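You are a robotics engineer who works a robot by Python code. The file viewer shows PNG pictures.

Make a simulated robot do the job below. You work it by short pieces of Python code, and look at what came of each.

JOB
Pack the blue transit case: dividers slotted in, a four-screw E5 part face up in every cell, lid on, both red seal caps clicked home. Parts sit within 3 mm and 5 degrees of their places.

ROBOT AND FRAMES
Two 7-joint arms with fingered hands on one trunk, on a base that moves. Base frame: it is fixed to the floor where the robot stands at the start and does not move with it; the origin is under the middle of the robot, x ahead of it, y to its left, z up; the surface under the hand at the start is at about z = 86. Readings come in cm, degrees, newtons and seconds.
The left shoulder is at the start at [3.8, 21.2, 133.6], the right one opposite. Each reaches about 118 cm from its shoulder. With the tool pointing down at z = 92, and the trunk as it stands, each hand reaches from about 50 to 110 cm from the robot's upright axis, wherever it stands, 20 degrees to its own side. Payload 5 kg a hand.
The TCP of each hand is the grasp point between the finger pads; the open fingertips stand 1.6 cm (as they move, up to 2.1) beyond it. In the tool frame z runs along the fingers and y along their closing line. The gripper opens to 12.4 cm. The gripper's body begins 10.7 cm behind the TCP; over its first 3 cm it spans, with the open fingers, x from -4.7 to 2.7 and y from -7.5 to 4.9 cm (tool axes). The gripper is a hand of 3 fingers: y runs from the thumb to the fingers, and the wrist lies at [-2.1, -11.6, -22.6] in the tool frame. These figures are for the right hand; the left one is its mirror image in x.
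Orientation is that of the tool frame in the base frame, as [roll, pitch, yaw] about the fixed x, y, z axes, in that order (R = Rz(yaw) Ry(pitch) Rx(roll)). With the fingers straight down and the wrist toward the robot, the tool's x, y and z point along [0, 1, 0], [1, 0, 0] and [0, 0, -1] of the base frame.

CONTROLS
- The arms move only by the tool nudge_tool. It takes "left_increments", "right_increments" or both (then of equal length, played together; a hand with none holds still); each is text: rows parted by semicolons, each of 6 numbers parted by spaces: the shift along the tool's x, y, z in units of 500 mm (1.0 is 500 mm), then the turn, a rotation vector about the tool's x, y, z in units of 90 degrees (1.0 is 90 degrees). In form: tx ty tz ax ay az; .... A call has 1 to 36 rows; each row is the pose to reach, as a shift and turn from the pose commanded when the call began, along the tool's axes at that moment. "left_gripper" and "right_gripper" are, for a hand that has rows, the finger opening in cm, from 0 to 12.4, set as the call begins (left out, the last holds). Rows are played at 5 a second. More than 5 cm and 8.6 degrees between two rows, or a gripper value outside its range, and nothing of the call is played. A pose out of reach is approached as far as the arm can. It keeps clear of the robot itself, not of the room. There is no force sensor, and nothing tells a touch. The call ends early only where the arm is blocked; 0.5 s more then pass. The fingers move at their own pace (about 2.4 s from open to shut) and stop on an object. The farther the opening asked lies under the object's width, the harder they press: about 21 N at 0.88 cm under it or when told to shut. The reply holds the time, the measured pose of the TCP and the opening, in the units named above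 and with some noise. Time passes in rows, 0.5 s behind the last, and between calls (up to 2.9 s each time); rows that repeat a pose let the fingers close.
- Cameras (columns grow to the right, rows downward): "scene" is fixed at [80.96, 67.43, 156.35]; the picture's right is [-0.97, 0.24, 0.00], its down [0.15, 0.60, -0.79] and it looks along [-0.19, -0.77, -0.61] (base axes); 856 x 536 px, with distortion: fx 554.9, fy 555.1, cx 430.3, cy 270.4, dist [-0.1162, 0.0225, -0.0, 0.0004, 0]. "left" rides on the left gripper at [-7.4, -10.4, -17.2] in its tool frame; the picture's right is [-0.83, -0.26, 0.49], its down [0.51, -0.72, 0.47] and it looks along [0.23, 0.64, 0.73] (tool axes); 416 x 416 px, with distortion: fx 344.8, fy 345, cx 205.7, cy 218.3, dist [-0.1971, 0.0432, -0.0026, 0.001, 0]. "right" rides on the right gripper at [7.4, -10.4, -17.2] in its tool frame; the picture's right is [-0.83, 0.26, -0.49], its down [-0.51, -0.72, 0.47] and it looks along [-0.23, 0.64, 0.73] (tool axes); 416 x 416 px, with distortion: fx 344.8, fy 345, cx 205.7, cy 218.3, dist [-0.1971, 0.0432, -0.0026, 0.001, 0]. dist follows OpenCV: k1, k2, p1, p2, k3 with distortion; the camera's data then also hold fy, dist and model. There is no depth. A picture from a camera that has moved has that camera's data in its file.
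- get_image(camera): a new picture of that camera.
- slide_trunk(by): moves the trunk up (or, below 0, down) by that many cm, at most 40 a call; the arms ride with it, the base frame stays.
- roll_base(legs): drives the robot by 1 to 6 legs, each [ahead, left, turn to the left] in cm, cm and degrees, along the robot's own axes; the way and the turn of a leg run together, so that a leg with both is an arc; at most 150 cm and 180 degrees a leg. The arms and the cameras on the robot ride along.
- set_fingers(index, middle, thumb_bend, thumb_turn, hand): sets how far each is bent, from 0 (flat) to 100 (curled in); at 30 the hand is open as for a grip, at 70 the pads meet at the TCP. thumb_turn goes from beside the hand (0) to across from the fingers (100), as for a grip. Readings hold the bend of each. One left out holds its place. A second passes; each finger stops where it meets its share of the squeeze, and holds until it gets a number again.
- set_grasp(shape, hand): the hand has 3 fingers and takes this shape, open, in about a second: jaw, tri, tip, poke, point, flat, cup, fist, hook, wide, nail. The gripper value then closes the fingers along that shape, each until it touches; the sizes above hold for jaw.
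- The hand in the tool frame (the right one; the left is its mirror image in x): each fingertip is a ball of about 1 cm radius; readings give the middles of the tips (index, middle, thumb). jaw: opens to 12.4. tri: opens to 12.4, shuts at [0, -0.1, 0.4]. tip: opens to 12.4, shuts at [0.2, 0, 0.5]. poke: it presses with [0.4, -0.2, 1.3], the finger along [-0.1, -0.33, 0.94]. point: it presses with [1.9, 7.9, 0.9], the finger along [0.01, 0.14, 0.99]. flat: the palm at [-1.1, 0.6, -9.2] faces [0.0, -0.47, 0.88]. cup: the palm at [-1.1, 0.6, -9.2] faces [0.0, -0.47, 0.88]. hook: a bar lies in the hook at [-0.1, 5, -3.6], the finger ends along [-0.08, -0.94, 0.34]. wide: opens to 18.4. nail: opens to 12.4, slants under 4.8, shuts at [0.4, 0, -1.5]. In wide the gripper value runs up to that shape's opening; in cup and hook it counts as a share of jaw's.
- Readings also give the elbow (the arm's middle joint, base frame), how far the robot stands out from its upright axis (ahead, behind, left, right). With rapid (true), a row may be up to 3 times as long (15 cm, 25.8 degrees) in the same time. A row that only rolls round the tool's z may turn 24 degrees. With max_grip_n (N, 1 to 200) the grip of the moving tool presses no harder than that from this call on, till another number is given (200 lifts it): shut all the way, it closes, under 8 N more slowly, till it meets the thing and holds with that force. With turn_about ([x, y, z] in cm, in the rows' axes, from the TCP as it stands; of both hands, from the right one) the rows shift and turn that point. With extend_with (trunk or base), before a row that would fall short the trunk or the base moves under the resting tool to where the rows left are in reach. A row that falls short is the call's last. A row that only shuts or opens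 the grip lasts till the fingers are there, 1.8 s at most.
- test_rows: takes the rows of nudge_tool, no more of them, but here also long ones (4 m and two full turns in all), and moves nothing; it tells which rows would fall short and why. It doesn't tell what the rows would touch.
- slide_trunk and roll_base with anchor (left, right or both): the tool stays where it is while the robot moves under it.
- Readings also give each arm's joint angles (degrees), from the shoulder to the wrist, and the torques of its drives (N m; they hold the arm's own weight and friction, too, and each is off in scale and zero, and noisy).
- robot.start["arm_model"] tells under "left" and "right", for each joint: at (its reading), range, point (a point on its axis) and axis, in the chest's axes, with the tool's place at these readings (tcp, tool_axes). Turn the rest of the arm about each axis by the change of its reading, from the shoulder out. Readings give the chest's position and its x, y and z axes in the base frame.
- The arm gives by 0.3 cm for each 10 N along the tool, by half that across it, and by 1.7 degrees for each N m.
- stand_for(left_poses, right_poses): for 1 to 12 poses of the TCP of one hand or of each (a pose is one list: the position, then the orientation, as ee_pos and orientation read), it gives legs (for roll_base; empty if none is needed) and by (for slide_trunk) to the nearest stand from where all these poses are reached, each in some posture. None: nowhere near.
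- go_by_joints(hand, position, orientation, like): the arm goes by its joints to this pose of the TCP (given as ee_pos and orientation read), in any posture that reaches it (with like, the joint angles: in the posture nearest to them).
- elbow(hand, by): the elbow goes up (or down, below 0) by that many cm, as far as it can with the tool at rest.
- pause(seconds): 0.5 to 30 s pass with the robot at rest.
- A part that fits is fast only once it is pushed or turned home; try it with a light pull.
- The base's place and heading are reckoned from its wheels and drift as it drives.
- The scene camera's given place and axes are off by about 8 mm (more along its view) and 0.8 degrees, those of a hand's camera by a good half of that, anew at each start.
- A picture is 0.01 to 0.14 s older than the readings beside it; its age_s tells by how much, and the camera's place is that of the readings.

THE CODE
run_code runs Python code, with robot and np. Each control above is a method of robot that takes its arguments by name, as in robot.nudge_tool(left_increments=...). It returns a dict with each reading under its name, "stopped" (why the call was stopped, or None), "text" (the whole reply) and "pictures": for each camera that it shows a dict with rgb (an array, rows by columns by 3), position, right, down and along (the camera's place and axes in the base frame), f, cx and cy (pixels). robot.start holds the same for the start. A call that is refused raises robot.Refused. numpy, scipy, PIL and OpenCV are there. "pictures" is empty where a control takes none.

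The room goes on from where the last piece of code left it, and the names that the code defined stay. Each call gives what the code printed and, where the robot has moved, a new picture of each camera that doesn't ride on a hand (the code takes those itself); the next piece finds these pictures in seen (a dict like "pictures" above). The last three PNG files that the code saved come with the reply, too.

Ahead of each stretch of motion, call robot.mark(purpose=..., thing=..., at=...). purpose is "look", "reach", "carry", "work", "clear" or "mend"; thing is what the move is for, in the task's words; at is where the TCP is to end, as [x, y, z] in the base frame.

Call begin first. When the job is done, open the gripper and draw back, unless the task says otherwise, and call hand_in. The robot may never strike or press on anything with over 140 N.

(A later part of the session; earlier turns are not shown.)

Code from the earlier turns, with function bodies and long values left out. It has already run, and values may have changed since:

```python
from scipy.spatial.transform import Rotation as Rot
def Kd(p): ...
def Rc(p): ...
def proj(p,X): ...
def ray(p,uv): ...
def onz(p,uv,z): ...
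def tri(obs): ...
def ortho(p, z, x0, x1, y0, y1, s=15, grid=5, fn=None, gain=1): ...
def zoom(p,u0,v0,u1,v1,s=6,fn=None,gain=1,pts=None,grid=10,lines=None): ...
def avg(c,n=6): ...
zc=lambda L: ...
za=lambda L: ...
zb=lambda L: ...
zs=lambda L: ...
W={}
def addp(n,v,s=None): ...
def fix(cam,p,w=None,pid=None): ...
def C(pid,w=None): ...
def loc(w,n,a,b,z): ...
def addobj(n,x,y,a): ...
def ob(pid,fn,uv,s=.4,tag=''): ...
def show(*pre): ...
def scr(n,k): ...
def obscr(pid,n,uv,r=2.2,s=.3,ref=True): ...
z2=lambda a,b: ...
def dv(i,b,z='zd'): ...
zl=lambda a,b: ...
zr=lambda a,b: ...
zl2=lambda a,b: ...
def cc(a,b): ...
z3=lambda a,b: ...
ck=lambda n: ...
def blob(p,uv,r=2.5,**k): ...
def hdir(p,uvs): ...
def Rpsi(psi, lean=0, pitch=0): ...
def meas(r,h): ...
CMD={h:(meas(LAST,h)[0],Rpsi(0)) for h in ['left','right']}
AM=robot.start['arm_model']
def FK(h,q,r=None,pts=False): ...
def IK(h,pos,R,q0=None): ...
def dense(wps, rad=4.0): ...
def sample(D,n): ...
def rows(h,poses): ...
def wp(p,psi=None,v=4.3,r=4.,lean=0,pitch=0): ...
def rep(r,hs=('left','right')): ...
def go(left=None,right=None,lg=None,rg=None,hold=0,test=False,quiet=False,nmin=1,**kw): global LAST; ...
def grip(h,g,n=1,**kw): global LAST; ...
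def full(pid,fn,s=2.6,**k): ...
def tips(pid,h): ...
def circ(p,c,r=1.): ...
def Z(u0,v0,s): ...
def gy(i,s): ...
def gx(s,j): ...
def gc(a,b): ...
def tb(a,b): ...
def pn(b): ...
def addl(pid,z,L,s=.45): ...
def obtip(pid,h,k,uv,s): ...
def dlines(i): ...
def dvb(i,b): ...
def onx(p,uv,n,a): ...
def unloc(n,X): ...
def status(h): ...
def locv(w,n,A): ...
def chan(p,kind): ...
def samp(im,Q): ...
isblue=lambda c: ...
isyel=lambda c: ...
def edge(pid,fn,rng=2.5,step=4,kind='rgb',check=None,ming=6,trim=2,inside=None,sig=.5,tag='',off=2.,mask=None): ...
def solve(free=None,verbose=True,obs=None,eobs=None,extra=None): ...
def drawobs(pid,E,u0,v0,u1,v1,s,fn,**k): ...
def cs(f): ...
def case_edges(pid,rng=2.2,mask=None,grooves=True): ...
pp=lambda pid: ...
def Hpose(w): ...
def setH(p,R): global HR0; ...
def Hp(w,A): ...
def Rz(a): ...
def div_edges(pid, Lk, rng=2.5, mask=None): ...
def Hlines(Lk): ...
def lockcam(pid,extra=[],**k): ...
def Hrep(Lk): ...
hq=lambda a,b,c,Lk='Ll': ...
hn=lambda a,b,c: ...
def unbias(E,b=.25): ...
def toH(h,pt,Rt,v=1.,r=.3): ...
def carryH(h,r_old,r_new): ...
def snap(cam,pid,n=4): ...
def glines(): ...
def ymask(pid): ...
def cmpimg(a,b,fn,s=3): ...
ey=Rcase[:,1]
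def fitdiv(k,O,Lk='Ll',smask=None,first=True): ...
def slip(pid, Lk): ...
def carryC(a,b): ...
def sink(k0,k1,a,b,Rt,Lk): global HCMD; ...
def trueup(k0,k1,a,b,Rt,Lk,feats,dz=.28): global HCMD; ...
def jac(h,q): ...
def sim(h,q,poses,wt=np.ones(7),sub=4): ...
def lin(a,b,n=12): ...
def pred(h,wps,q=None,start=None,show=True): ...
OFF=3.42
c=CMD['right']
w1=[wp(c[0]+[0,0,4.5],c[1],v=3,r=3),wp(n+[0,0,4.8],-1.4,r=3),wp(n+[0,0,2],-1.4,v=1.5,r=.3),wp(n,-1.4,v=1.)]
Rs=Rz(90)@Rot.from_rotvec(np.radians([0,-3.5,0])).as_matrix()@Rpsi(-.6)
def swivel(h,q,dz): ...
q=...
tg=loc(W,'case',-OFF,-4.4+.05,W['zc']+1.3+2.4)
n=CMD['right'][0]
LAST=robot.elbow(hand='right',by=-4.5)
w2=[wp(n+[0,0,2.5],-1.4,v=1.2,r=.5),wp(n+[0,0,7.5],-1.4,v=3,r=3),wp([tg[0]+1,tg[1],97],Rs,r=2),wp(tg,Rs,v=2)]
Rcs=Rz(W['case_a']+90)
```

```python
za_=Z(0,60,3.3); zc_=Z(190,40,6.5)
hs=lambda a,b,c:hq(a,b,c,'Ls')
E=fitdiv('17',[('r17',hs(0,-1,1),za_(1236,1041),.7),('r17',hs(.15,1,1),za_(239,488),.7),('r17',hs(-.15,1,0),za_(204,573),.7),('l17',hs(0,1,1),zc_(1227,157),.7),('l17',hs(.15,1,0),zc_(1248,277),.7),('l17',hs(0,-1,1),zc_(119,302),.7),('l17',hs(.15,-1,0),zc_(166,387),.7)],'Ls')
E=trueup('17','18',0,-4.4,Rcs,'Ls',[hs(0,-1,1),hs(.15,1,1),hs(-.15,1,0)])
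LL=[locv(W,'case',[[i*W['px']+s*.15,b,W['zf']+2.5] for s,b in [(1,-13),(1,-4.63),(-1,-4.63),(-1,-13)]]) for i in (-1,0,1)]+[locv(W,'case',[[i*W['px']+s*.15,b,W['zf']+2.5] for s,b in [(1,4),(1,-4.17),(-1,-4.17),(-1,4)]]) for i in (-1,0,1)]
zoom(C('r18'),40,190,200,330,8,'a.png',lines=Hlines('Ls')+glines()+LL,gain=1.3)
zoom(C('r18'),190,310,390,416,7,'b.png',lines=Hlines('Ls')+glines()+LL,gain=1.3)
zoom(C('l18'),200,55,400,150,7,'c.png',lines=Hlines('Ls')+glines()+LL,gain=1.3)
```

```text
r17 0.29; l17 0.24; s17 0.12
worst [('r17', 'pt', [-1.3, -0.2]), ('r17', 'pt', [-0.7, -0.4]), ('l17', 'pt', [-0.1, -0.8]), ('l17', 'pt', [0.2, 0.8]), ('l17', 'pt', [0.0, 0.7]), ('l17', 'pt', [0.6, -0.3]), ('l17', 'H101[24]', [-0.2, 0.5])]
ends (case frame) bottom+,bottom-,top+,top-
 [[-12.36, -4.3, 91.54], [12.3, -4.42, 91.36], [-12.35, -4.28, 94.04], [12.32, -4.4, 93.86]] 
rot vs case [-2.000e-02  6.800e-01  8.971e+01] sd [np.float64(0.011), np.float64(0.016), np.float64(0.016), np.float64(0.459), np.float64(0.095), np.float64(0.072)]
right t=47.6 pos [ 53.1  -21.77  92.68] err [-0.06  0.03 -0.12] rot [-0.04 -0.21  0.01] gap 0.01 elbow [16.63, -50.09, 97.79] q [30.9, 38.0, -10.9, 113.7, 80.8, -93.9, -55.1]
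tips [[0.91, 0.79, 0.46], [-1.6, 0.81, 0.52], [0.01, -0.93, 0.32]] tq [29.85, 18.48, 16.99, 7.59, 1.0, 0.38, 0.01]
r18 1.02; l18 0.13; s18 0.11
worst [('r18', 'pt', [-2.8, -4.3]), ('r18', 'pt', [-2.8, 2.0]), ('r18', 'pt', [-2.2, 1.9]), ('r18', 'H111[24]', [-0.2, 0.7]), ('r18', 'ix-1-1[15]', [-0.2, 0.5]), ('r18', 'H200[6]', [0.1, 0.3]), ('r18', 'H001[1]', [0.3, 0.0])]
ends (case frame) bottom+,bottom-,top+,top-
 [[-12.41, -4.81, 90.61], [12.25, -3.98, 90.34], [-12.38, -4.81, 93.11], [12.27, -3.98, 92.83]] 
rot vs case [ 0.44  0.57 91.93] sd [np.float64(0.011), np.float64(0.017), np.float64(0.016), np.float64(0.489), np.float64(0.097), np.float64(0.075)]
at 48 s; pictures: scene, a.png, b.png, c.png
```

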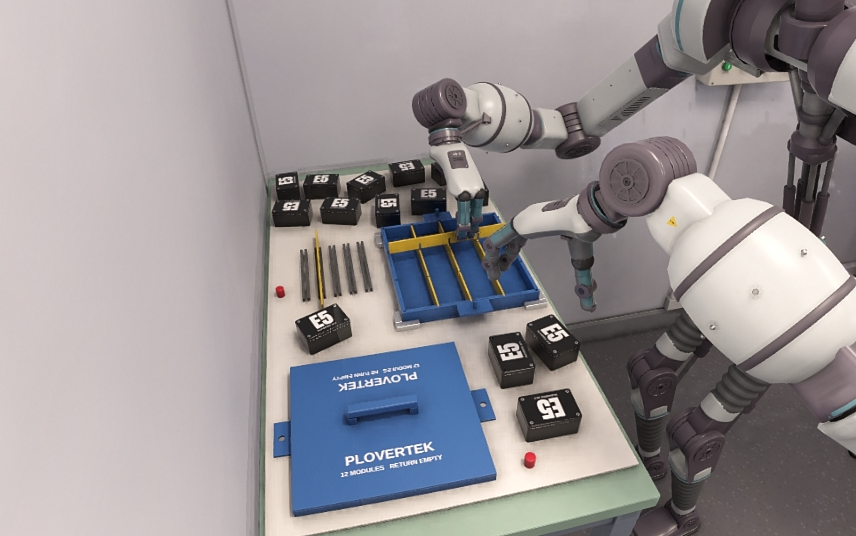

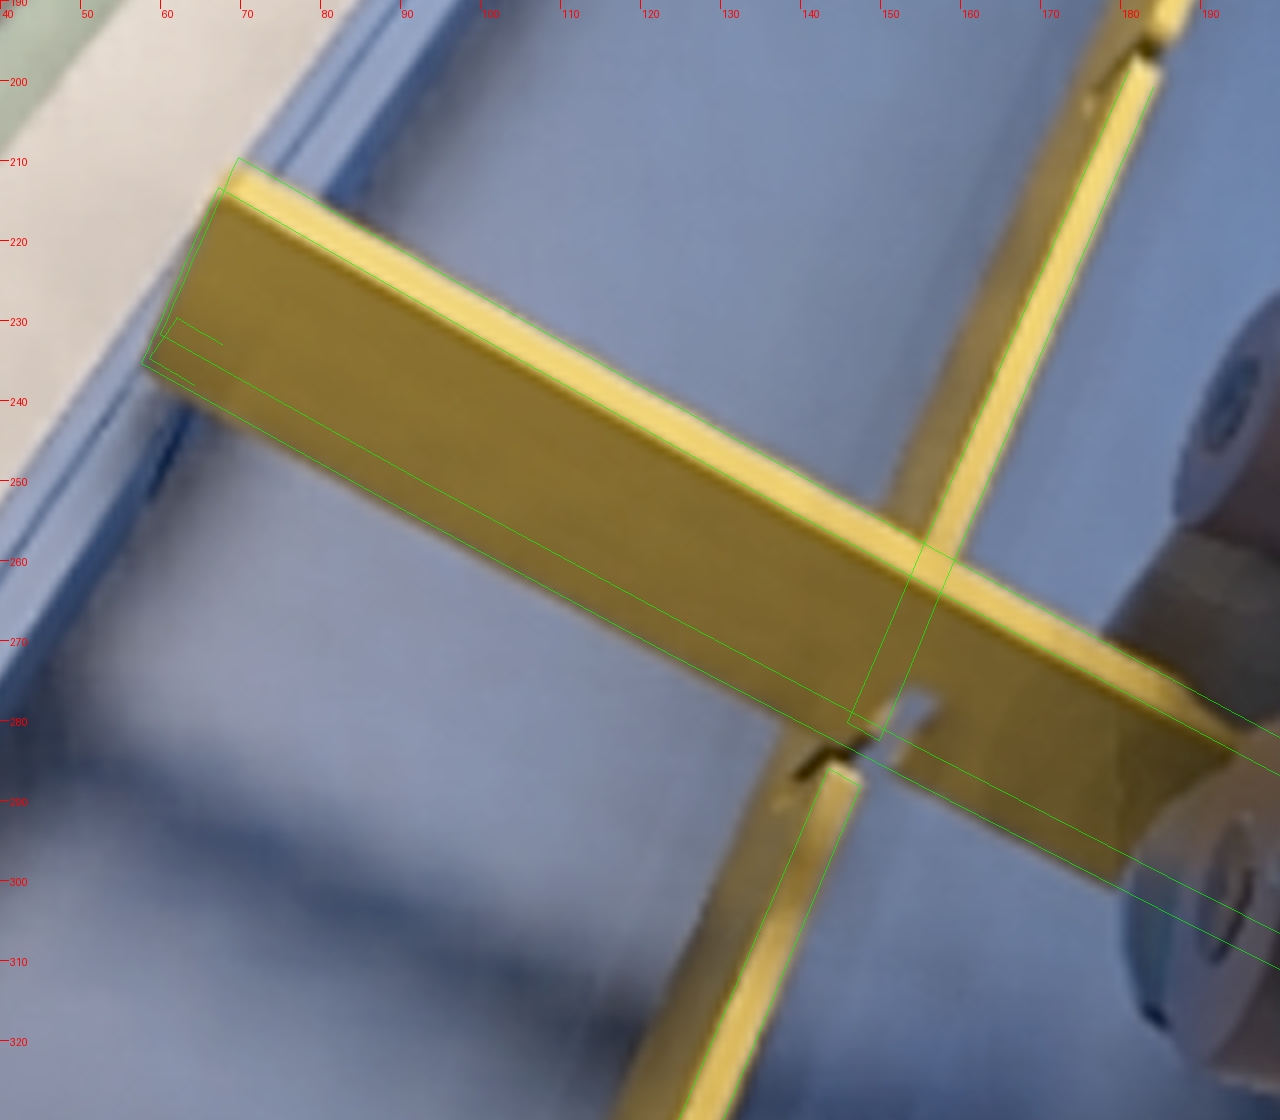

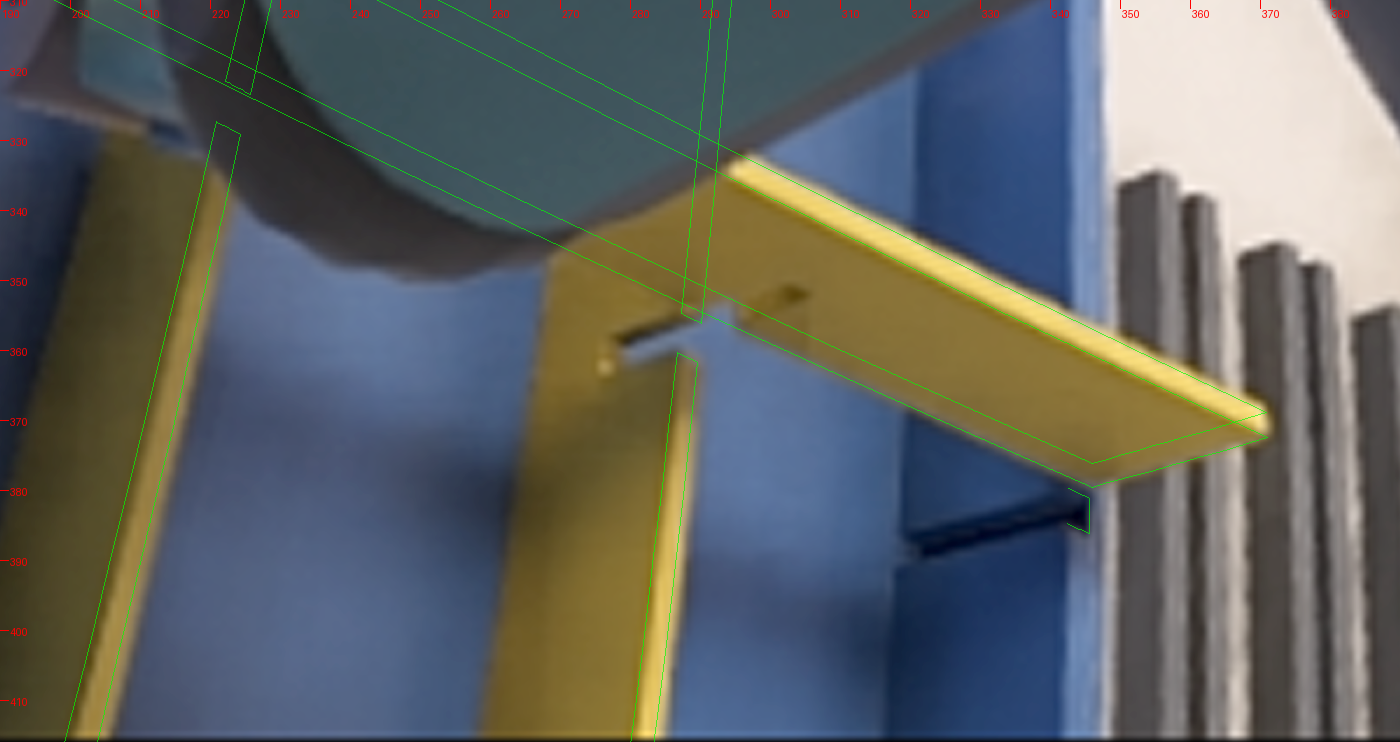

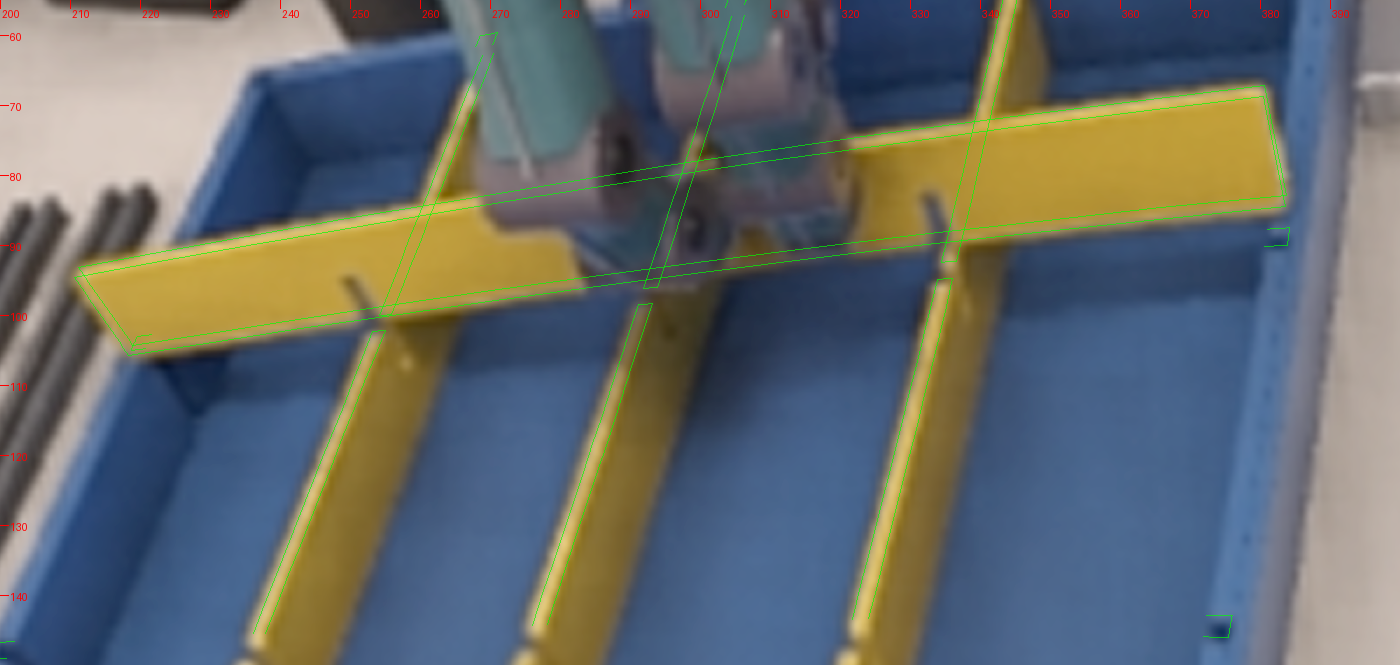

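```python
E=fitdiv('18',[('r18',hs(0,-1,1),Z(190,310,7)(1269,424),.7),('r18',hs(.15,1,1),Z(40,190,8)(240,165),.8)],'Ls',first=False)
E=trueup('18','19',0,-4.4,Rcs,'Ls',[hs(0,-1,1),hs(.15,1,1),hs(-.15,1,0)],dz=.25)
zoom(C('r19'),40,190,200,330,7,'a.png',lines=Hlines('Ls')+glines()+LL,gain=1.3)
zoom(C('r19'),190,310,390,416,7,'b.png',lines=Hlines('Ls')+glines()+LL,gain=1.3)
```

```text
r18 0.19; l18 0.13; s18 0.08
worst [('r18', 'pt', [-0.5, -0.4]), ('r18', 'ix-1-1[15]', [-0.1, 0.5]), ('r18', 'H111[26]', [-0.1, 0.4]), ('r18', 'pt', [-0.4, -0.2]), ('l18', 'H010[2]', [0.3, 0.0]), ('r18', 'H200[7]', [-0.2, 0.3]), ('r18', 'oy1-1[20]', [-0.0, 0.3])]
ends (case frame) bottom+,bottom-,top+,top-
 [[-12.41, -4.85, 90.59], [12.25, -3.97, 90.33], [-12.38, -4.84, 93.09], [12.27, -3.95, 92.83]] 
rot vs case [ 0.18  0.77 92.06] sd [np.float64(0.01), np.float64(0.016), np.float64(0.016), np.float64(0.469), np.float64(0.091), np.float64(0.072)]
right t=48.6 pos [ 53.25 -21.65  92.66] err [ 0.03  0.04 -0.04] rot [-0.01  0.09 -0.22] gap 0.01 elbow [16.2, -50.02, 97.49] q [30.0, 37.9, -10.1, 114.5, 79.8, -92.4, -53.7]
tips [[0.91, 0.79, 0.46], [-1.6, 0.81, 0.52], [0.01, -0.93, 0.32]] tq [28.74, 18.79, 16.05, 8.63, 1.06, 0.41, -0.04]
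r19 0.17; l19 0.13; s19 0.12
worst [('r19', 'H111[25]', [-0.2, 0.5]), ('r19', 'ox1[7]', [0.1, 0.5]), ('r19', 'ix-11[13]', [-0.3, 0.2]), ('r19', 'H200[7]', [-0.2, 0.3]), ('l19', 'gx10.5-1[3]', [0.3, 0.1]), ('r19', 'ix1-1[6]', [0.2, 0.2]), ('l19', 'H110[25]', [-0.3, 0.1])]
ends (case frame) bottom+,bottom-,top+,top-
 [[-12.34, -4.39, 90.37], [12.32, -4.31, 90.37], [-12.34, -4.39, 92.87], [12.32, -4.31, 92.86]] 
rot vs case [-2.000e-02  2.000e-02  9.017e+01] sd [np.float64(0.01), np.float64(0.015), np.float64(0.016), np.float64(0.434), np.float64(0.095), np.float64(0.071)]
at 49 s; pictures: scene, a.png, b.png
```

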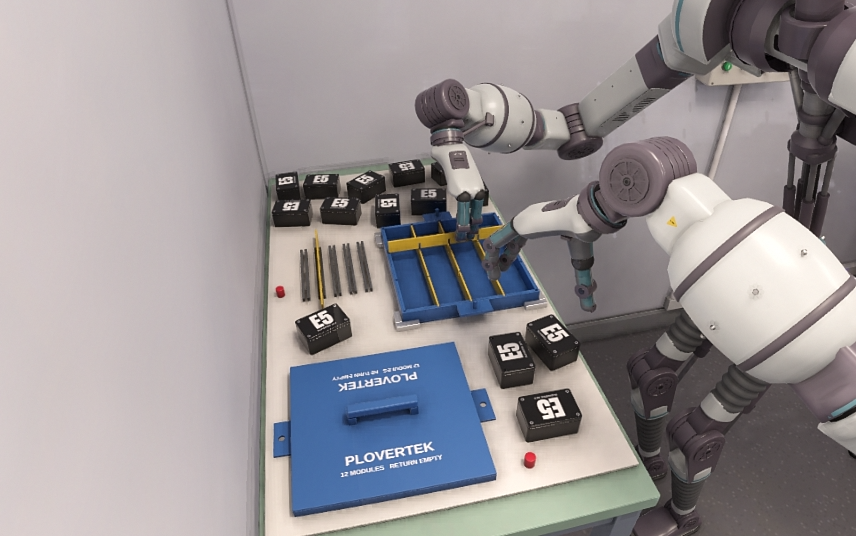

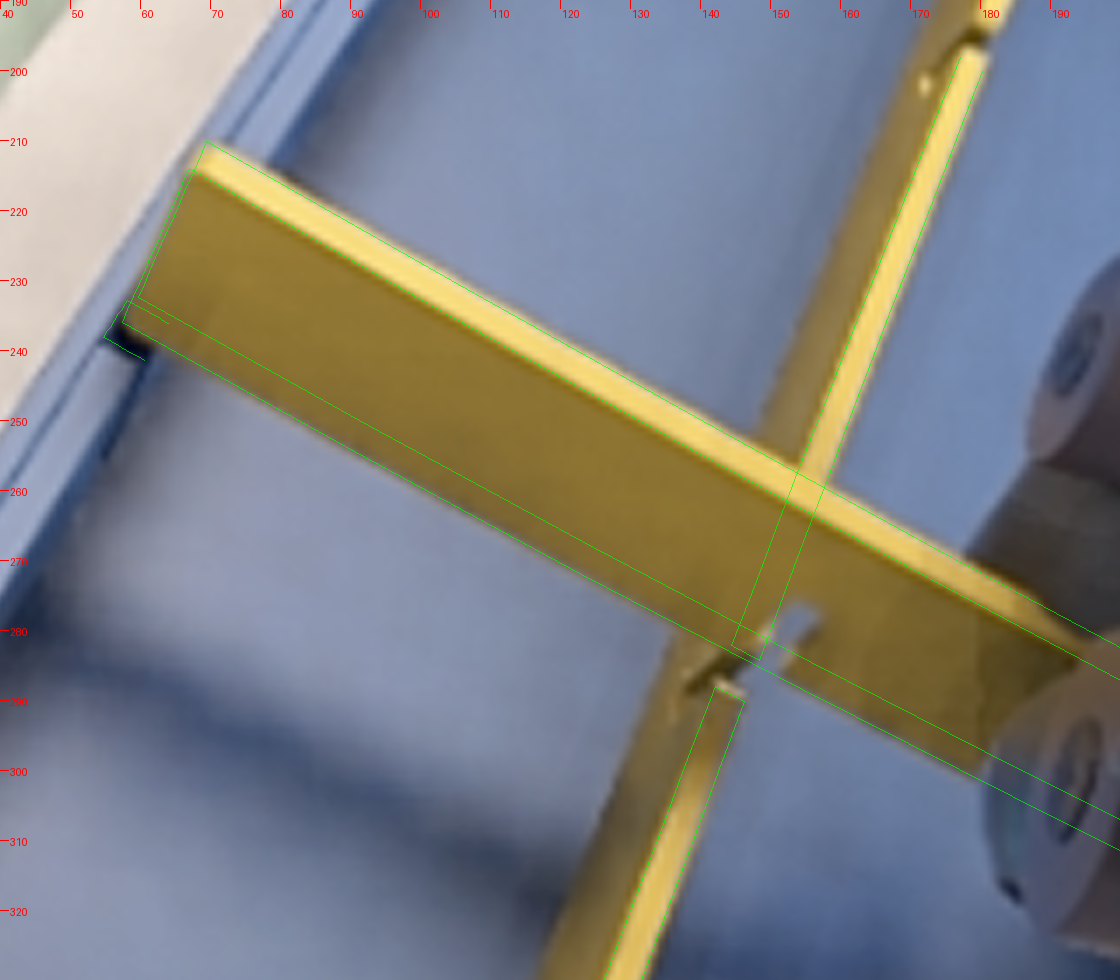

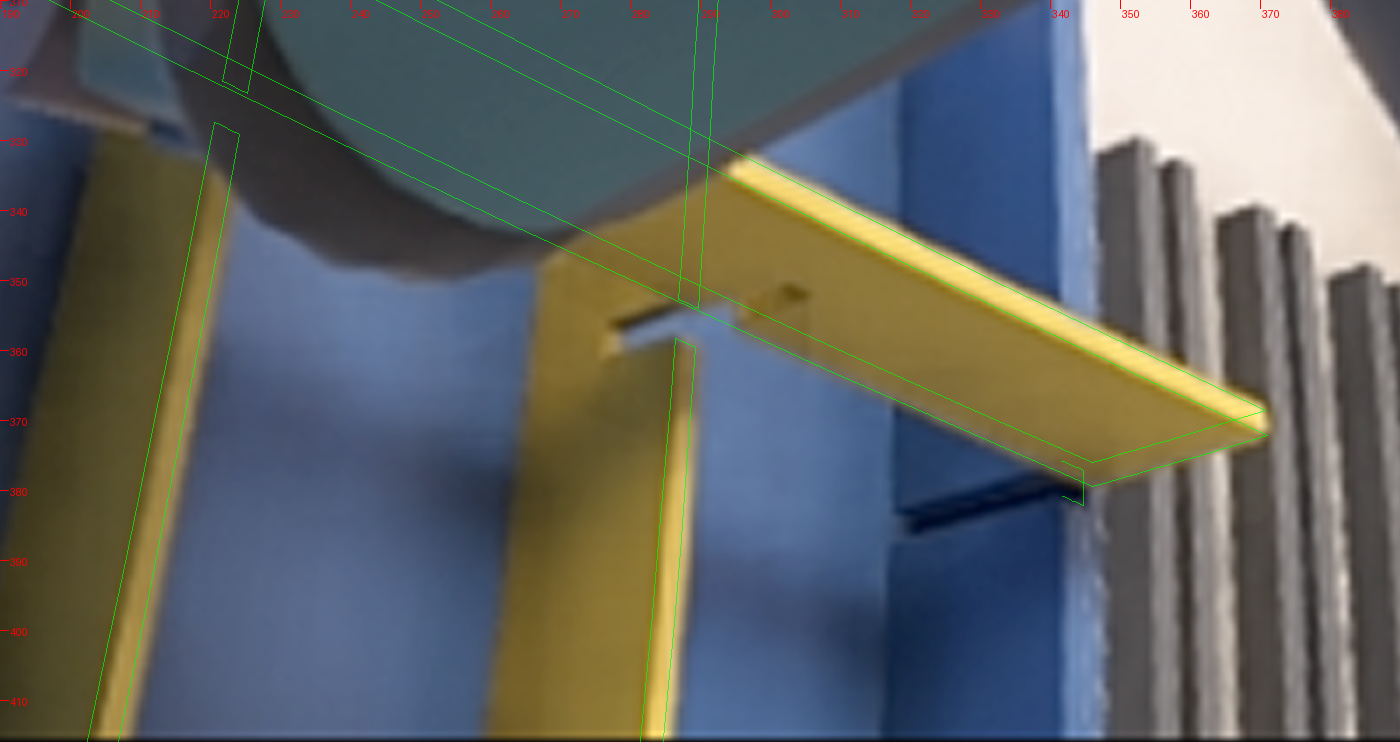

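```python
w3,ok=sink('19','20',0.03,-4.39,Rcs,'Ls')
if ok:
    go(right=[w3[:2]+(.55,.3)]); status('right'); snap('left','l20'); snap('right','r21'); cmpimg('r19','r21','a.png'); zoom(C('l20'),170,25,410,250,5,'b.png',gain=1.2)
```

```text
right t=49.6 pos [ 53.18 -21.8   91.81] err [-0.08 -0.08  0.03] rot [-0.04 -0.11 -0.05] gap 0.01 elbow [15.78, -50.12, 97.26] q [29.3, 37.9, -10.3, 114.0, 79.4, -91.7, -54.7]
tips [[0.93, 0.7, 0.54], [-1.6, 0.81, 0.52], [0.01, -0.93, 0.32]] tq [29.47, 19.35, 16.05, 8.84, 1.13, 0.26, 0.04]
slip {'H100a': 0.5, 'H100b': -0.2, 'H111a': -0.6, 'H111b': 0.1}
right t=50.8 pos [ 53.24 -21.8   89.75] err [-0.02 -0.08  0.1 ] rot [ 0.06 -0.11  0.05] gap 0.01 elbow [15.33, -49.5, 96.66] q [28.0, 37.1, -10.4, 112.8, 78.2, -90.9, -56.6]
tips [[0.8, 0.76, 0.54], [-1.49, 0.81, 0.45], [0.01, -0.93, 0.32]] tq [27.08, 19.26, 15.09, 8.68, 0.87, 0.51, -0.06]
at 51 s; pictures: scene, a.png, b.png
```

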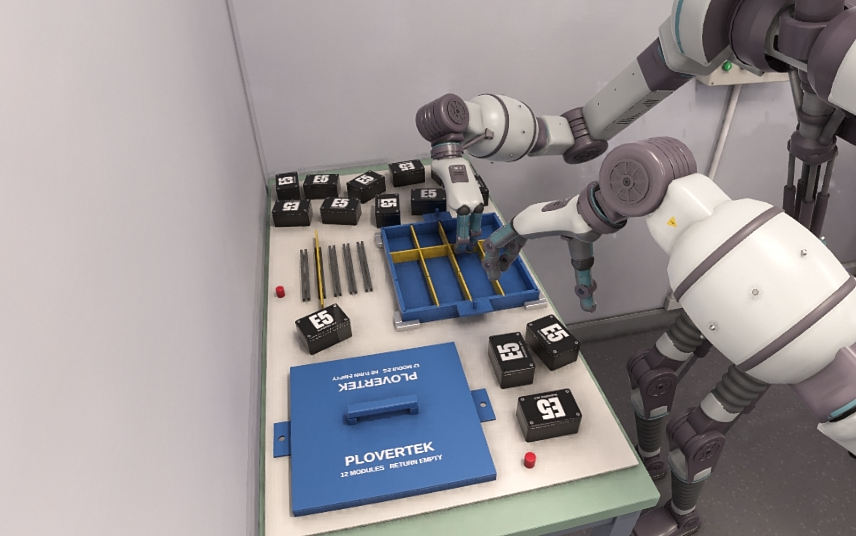

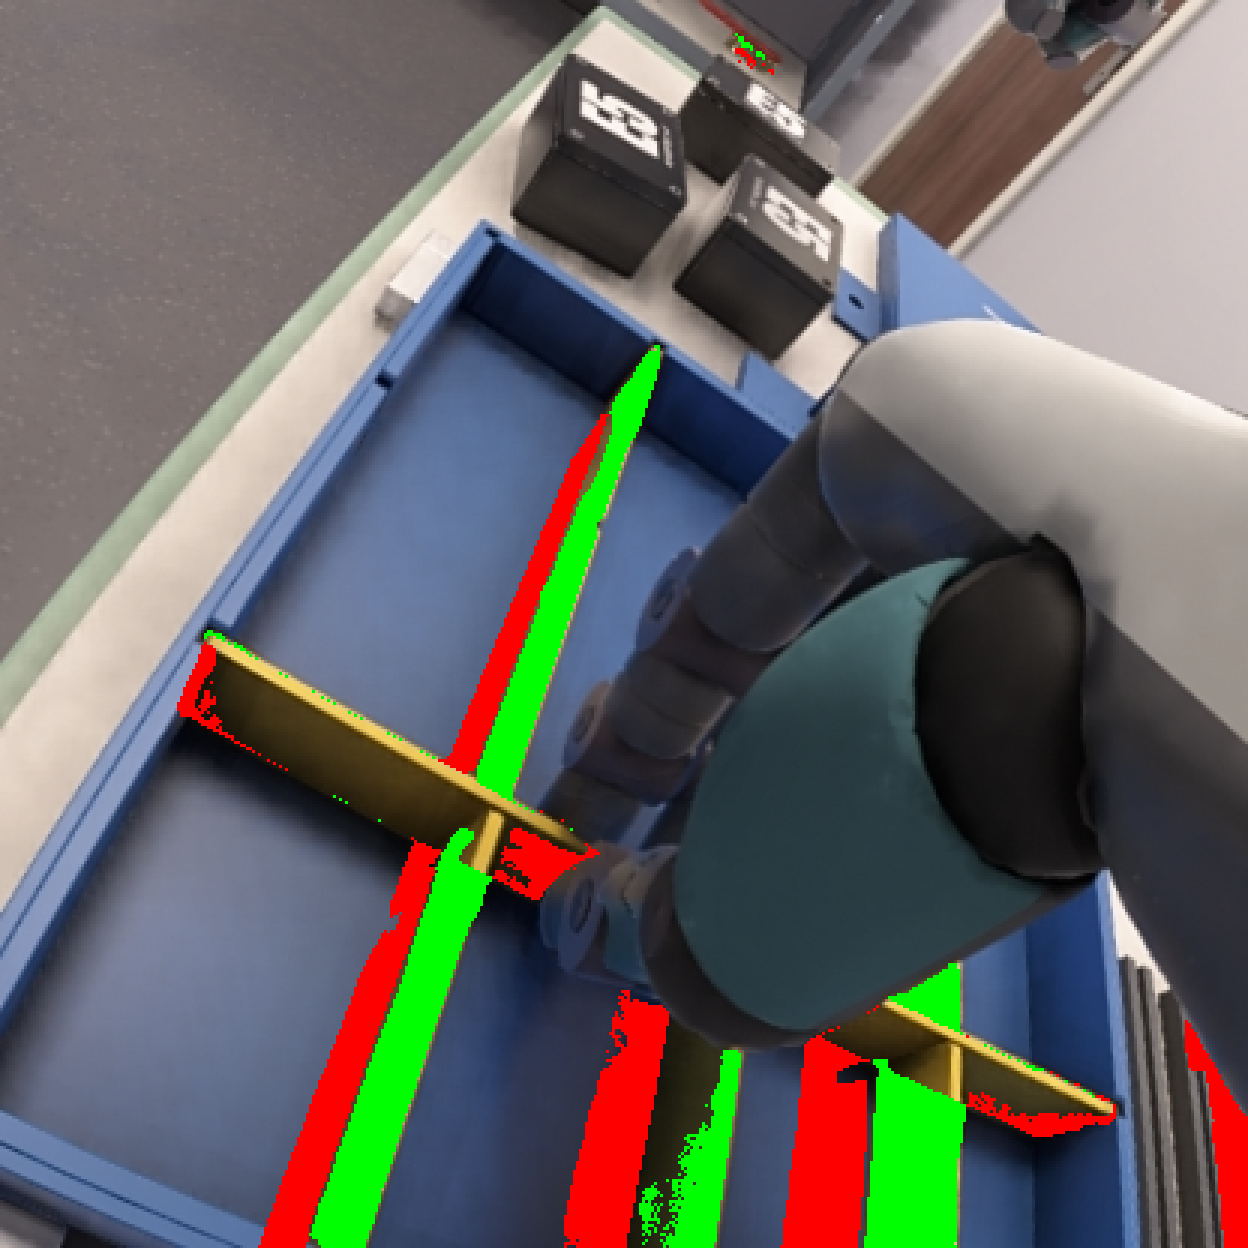

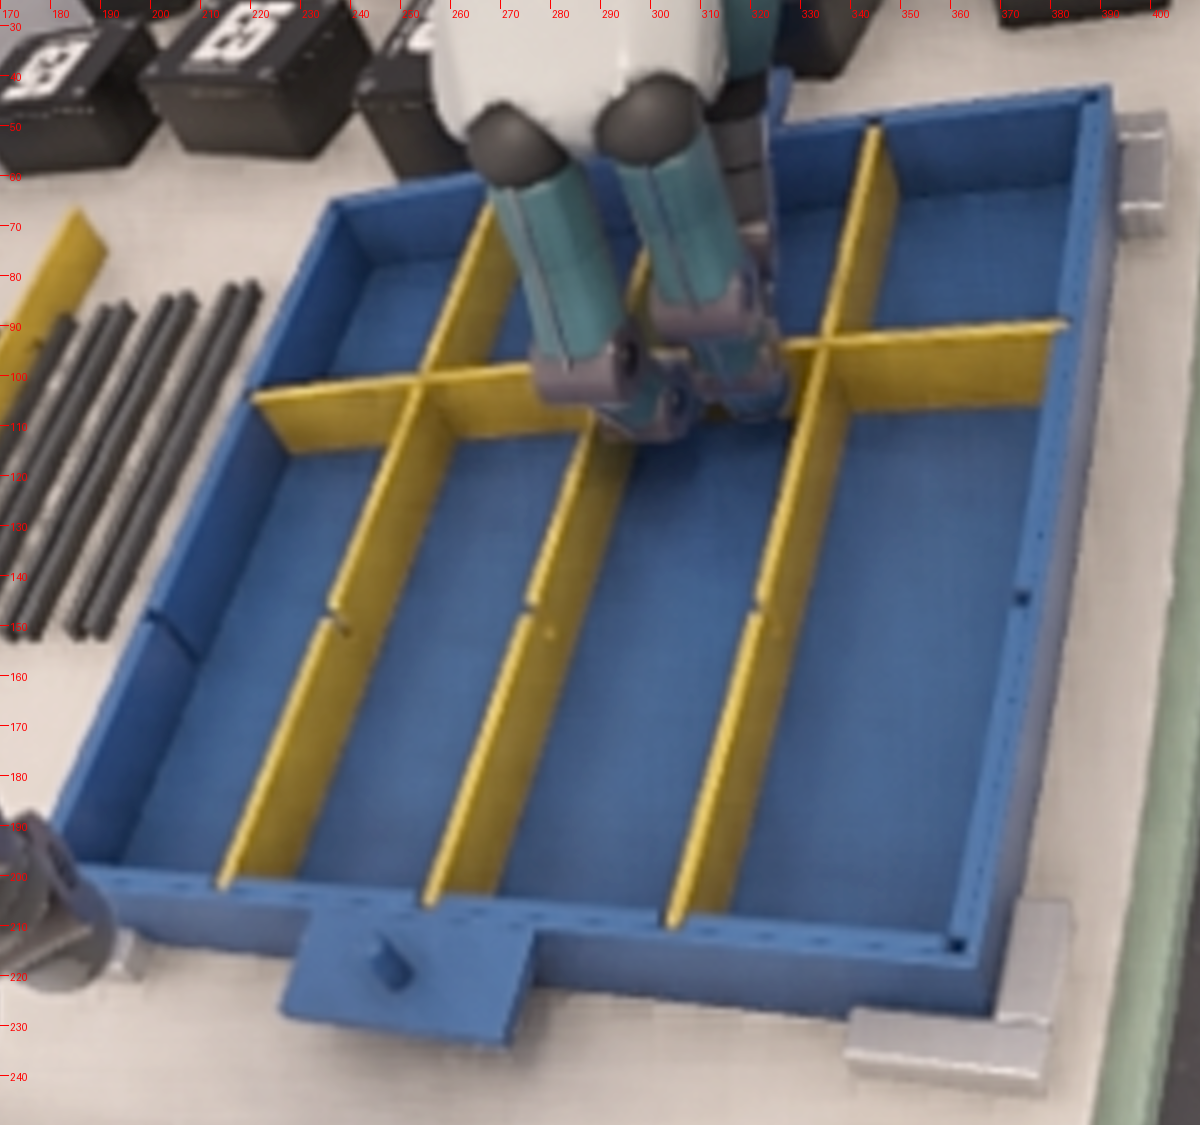

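```python
c=CMD['right']; Rs2=Rz(.6)@c[1]; n=loc(W,'d3',-.15,OFF,89.45)
w1=[wp(c[0]+[0,0,4.5],c[1],v=3,r=2.5),wp(n+[0,0,4.8],-1.5,r=3),wp(n+[0,0,2],-1.5,v=1.5,r=.3),wp(n,-1.5,v=1.)]
robot.mark(purpose='clear',thing='short divider',at=list(c[0]+[0,0,4]))
grip('right',1.6)
robot.mark(purpose='reach',thing='short divider',at=list(n))
go(right=w1); status('right')
assert abs(LAST['right_ee_pos'][2]-n[2])<.4
grip('right',0); status('right')
tg=c[0]+ey*8.8; tg[2]=W['zc']+1.0+2.35
robot.mark(purpose='carry',thing='short divider',at=[tg[0],tg[1],89.8])
w2=[wp(n+[0,0,2.5],-1.5,v=1.2,r=.5),wp(n+[0,0,7.5],-1.5,v=3,r=3),wp([tg[0]+1,tg[1]-1,97],Rs2,r=2),wp(tg,Rs2,v=2)]
pred('right',w2)
go(right=w2); status('right')
snap('right','r22');snap('left','l22');snap('scene','s22')
setH(loc(W,'case',0,4.4,W['zc']+1.0),Rcs)
Er=lockcam('r22'); El=lockcam('l22'); show('r22')
zoom(C('r22'),0,100,416,416,3.3,'a.png',lines=Hlines('Ls')+glines(),gain=1.3,grid=20)
zoom(C('l22'),170,90,390,190,6.3,'c.png',lines=Hlines('Ls'),gain=1.3)
```

```text
right t=52.1 pos [ 53.23 -21.75  89.63] err [-0.03 -0.03 -0.02] rot [-0.04 -0.11 -0.05] gap 1.57 elbow [14.96, -49.39, 96.49] q [28.0, 37.1, -10.4, 112.8, 78.1, -90.8, -56.6]
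tips [[0.8, 1.73, 0.52], [-1.61, 1.76, 0.46], [0.01, -1.9, 0.31]] [65.0, 64.0, 65.0, 100.0]
right t=56.2 pos [ 83.04 -19.73  89.5 ] err [ 0.02 -0.07  0.05] rot [-0.01 -0.2   0.1 ] gap 1.67 elbow [31.39, -33.02, 95.97] q [48.4, 15.5, -17.2, 88.6, 12.6, -79.6, 17.8]
tips [[0.8, 1.73, 0.52], [-1.61, 1.76, 0.46], [-0.02, -1.9, 0.41]] tq [45.45, 7.08, 10.2, 12.67, -0.06, 0.92, 0.08]
right t=57.6 pos [ 83.11 -19.76  89.41] err [ 0.09 -0.1  -0.04] rot [-0.01 -0.2   0.1 ] gap 0.0 elbow [31.47, -33.09, 96.13] q [48.4, 15.5, -17.2, 88.5, 12.7, -79.5, 17.8]
tips [[0.75, 0.82, 0.52], [-1.51, 0.97, 0.48], [-0.02, -0.94, 0.33]] [70.0, 70.0, 69.0, 100.0]
tips [[0.75, 0.82, 0.52], [-1.51, 0.97, 0.48], [-0.02, -0.94, 0.33]] tq [44.87, 5.79, 10.82, 11.62, 0.18, 0.66, 0.04]
right 18 rows; q end [ 34.  31. -17. 117.  73. -93. -47.] margins [100.  38. 130.  27.  89.  20. 125.] elbow end [ 20. -45.  95.] y -45..-33 zmin 95; wrist end [ 55. -26. 115.] xmax 71 ymin -28 err 0.0
right t=61.6 pos [ 53.53 -13.08  93.53] err [ 0.06 -0.16  0.03] rot [-0.14 -0.1  -0.35] gap 0.0 elbow [19.84, -45.14, 95.32] q [34.2, 31.0, -16.7, 116.8, 73.1, -93.2, -46.6]
tips [[0.75, 0.82, 0.52], [-1.49, 0.79, 0.44], [-0.02, -0.94, 0.33]] tq [30.05, 13.52, 14.89, 7.71, 1.12, 0.49, -0.14]
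r22_t0=0.03±0.05, r22_r0=-0.09±0.09, r22_t1=0.01±0.04, r22_r1=0.16±0.09, r22_t2=-0.04±0.03, r22_r2=-0.05±0.05
at 62 s; pictures: scene, a.png, c.png
```

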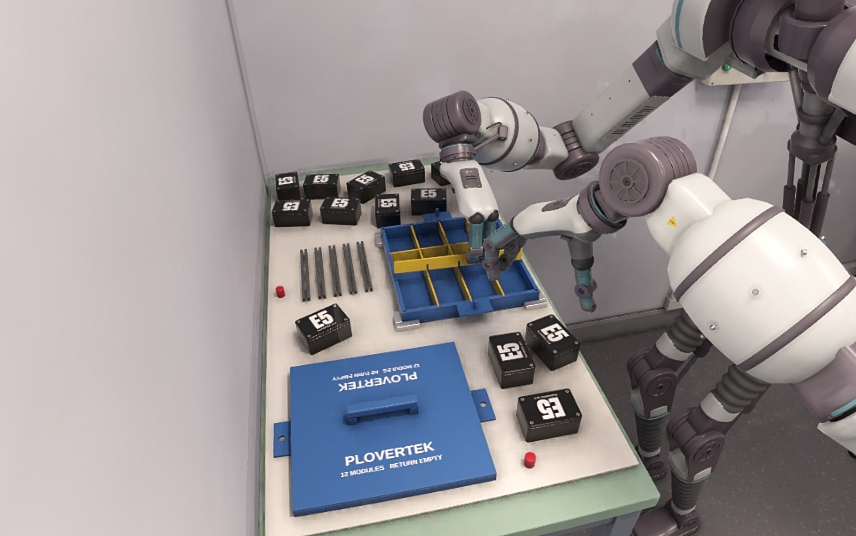

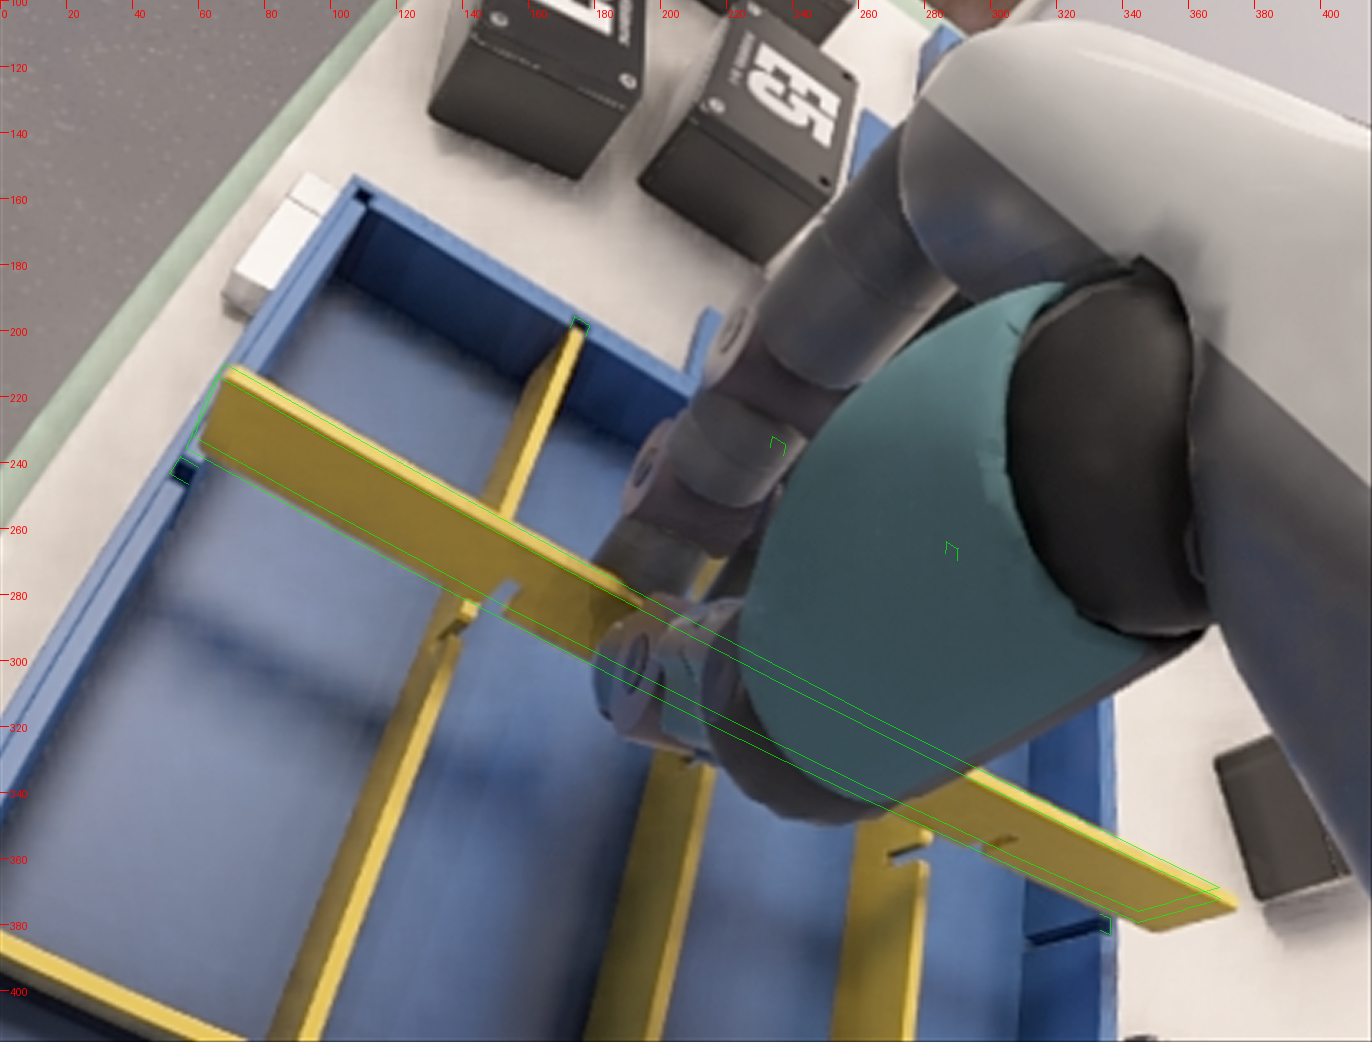

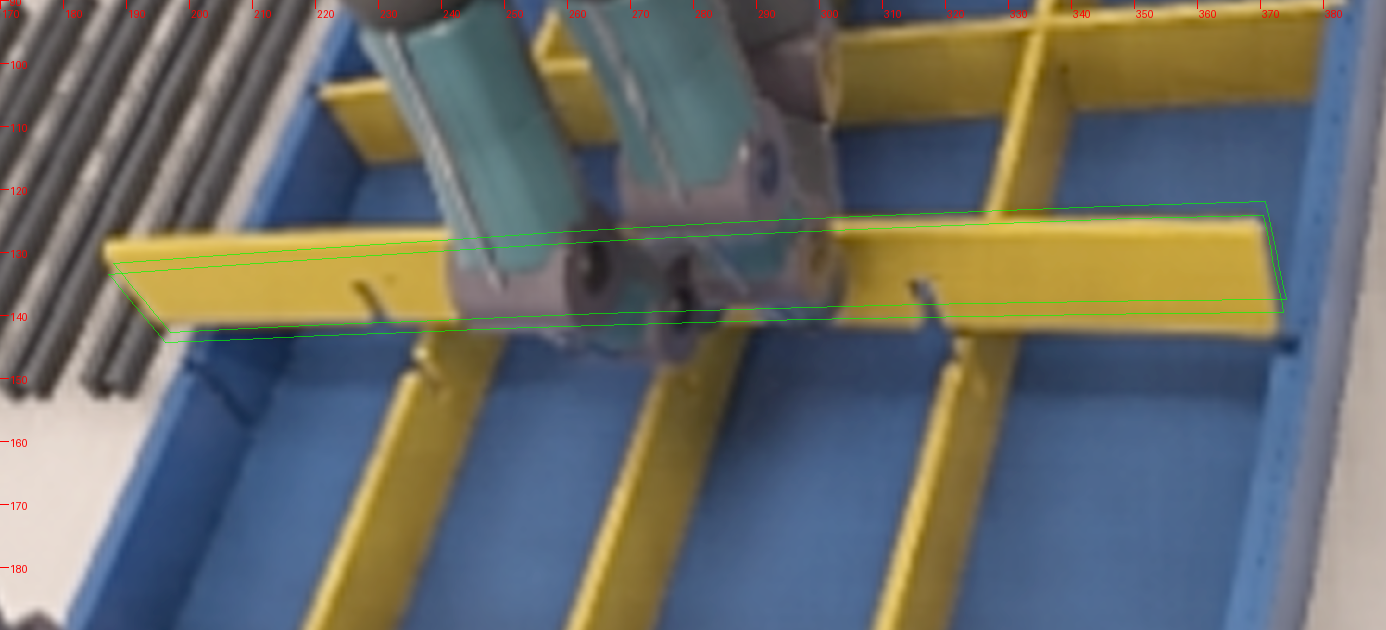

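```python
za_=Z(0,100,3.3); zc_=Z(170,90,6.3)
E=fitdiv('22',[('r22',hs(0,-1,1),za_(1238,906),.7),('r22',hs(.15,1,1),za_(235,363),.7),('r22',hs(-.15,1,0),za_(199,446),.7),('l22',hs(0,1,1),zc_(1261,225),.7),('l22',hs(.15,1,0),zc_(1277,336),.7),('l22',hs(0,-1,1),zc_(104,246),.7),('l22',hs(.15,-1,0),zc_(160,324),.7)],'Ls')
E=trueup('22','23',0.02,4.38,Rcs,'Ls',[hs(0,-1,1),hs(.15,1,1),hs(-.15,1,0)],dz=.25)
LL=[locv(W,'case',[[i*W['px']+s*.15,b,W['zf']+2.5] for s,b in [(1,13),(1,4.63),(-1,4.63),(-1,13)]]) for i in (-1,0,1)]+[locv(W,'case',[[i*W['px']+s*.15,b,W['zf']+2.5] for s,b in [(1,-4),(1,4.17),(-1,4.17),(-1,-4)]]) for i in (-1,0,1)]
zoom(C('r23'),40,190,200,330,7,'a.png',lines=Hlines('Ls')+glines()+LL,gain=1.3)
zoom(C('r23'),190,310,390,416,7,'b.png',lines=Hlines('Ls')+glines()+LL,gain=1.3)
```

```text
r22 0.27; l22 0.18; s22 0.10
worst [('r22', 'pt', [-0.4, -0.6]), ('r22', 'H001[1]', [0.8, 0.0]), ('r22', 'H111[22]', [-0.3, 0.7]), ('l22', 'pt', [-0.5, -0.5]), ('r22', 'pt', [-0.6, -0.0]), ('l22', 'pt', [-0.4, 0.5]), ('r22', 'pt', [-0.5, 0.3])]
ends (case frame) bottom+,bottom-,top+,top-
 [[-12.19, 4.67, 90.94], [12.47, 4.08, 91.54], [-12.25, 4.64, 93.43], [12.41, 4.05, 94.04]] 
rot vs case [-0.45 -1.75 88.63] sd [np.float64(0.011), np.float64(0.016), np.float64(0.017), np.float64(0.432), np.float64(0.095), np.float64(0.065)]
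right t=62.6 pos [ 53.47 -13.06  92.63] err [ 0.07 -0.09 -0.11] rot [-0.12 -0.01  0.08] gap 0.0 elbow [20.16, -44.78, 95.56] q [34.8, 31.0, -17.8, 115.4, 73.7, -94.2, -47.4]
tips [[0.75, 0.82, 0.52], [-1.49, 0.79, 0.44], [-0.02, -0.94, 0.33]] tq [29.73, 13.83, 14.39, 8.61, 1.17, 0.39, -0.05]
r23 0.21; l23 0.15; s23 0.27
worst [('r23', 'H011[1]', [-0.8, 0.0]), ('s23', 'H211[3]', [0.4, 0.6]), ('r23', 'H111[26]', [-0.3, 0.6]), ('l23', 'iy-10.5[1]', [0.5, 0.0]), ('r23', 'H001[2]', [0.4, 0.2]), ('l23', 'gx10.51[3]', [-0.0, 0.4]), ('l23', 'H010[2]', [0.3, 0.0])]
ends (case frame) bottom+,bottom-,top+,top-
 [[-12.32, 4.32, 90.34], [12.35, 4.36, 90.38], [-12.32, 4.33, 92.83], [12.35, 4.37, 92.87]] 
rot vs case [-1.800e-01  4.000e-02  9.008e+01] sd [np.float64(0.01), np.float64(0.016), np.float64(0.016), np.float64(0.415), np.float64(0.09), np.float64(0.064)]
at 63 s; pictures: scene, a.png, b.png
```

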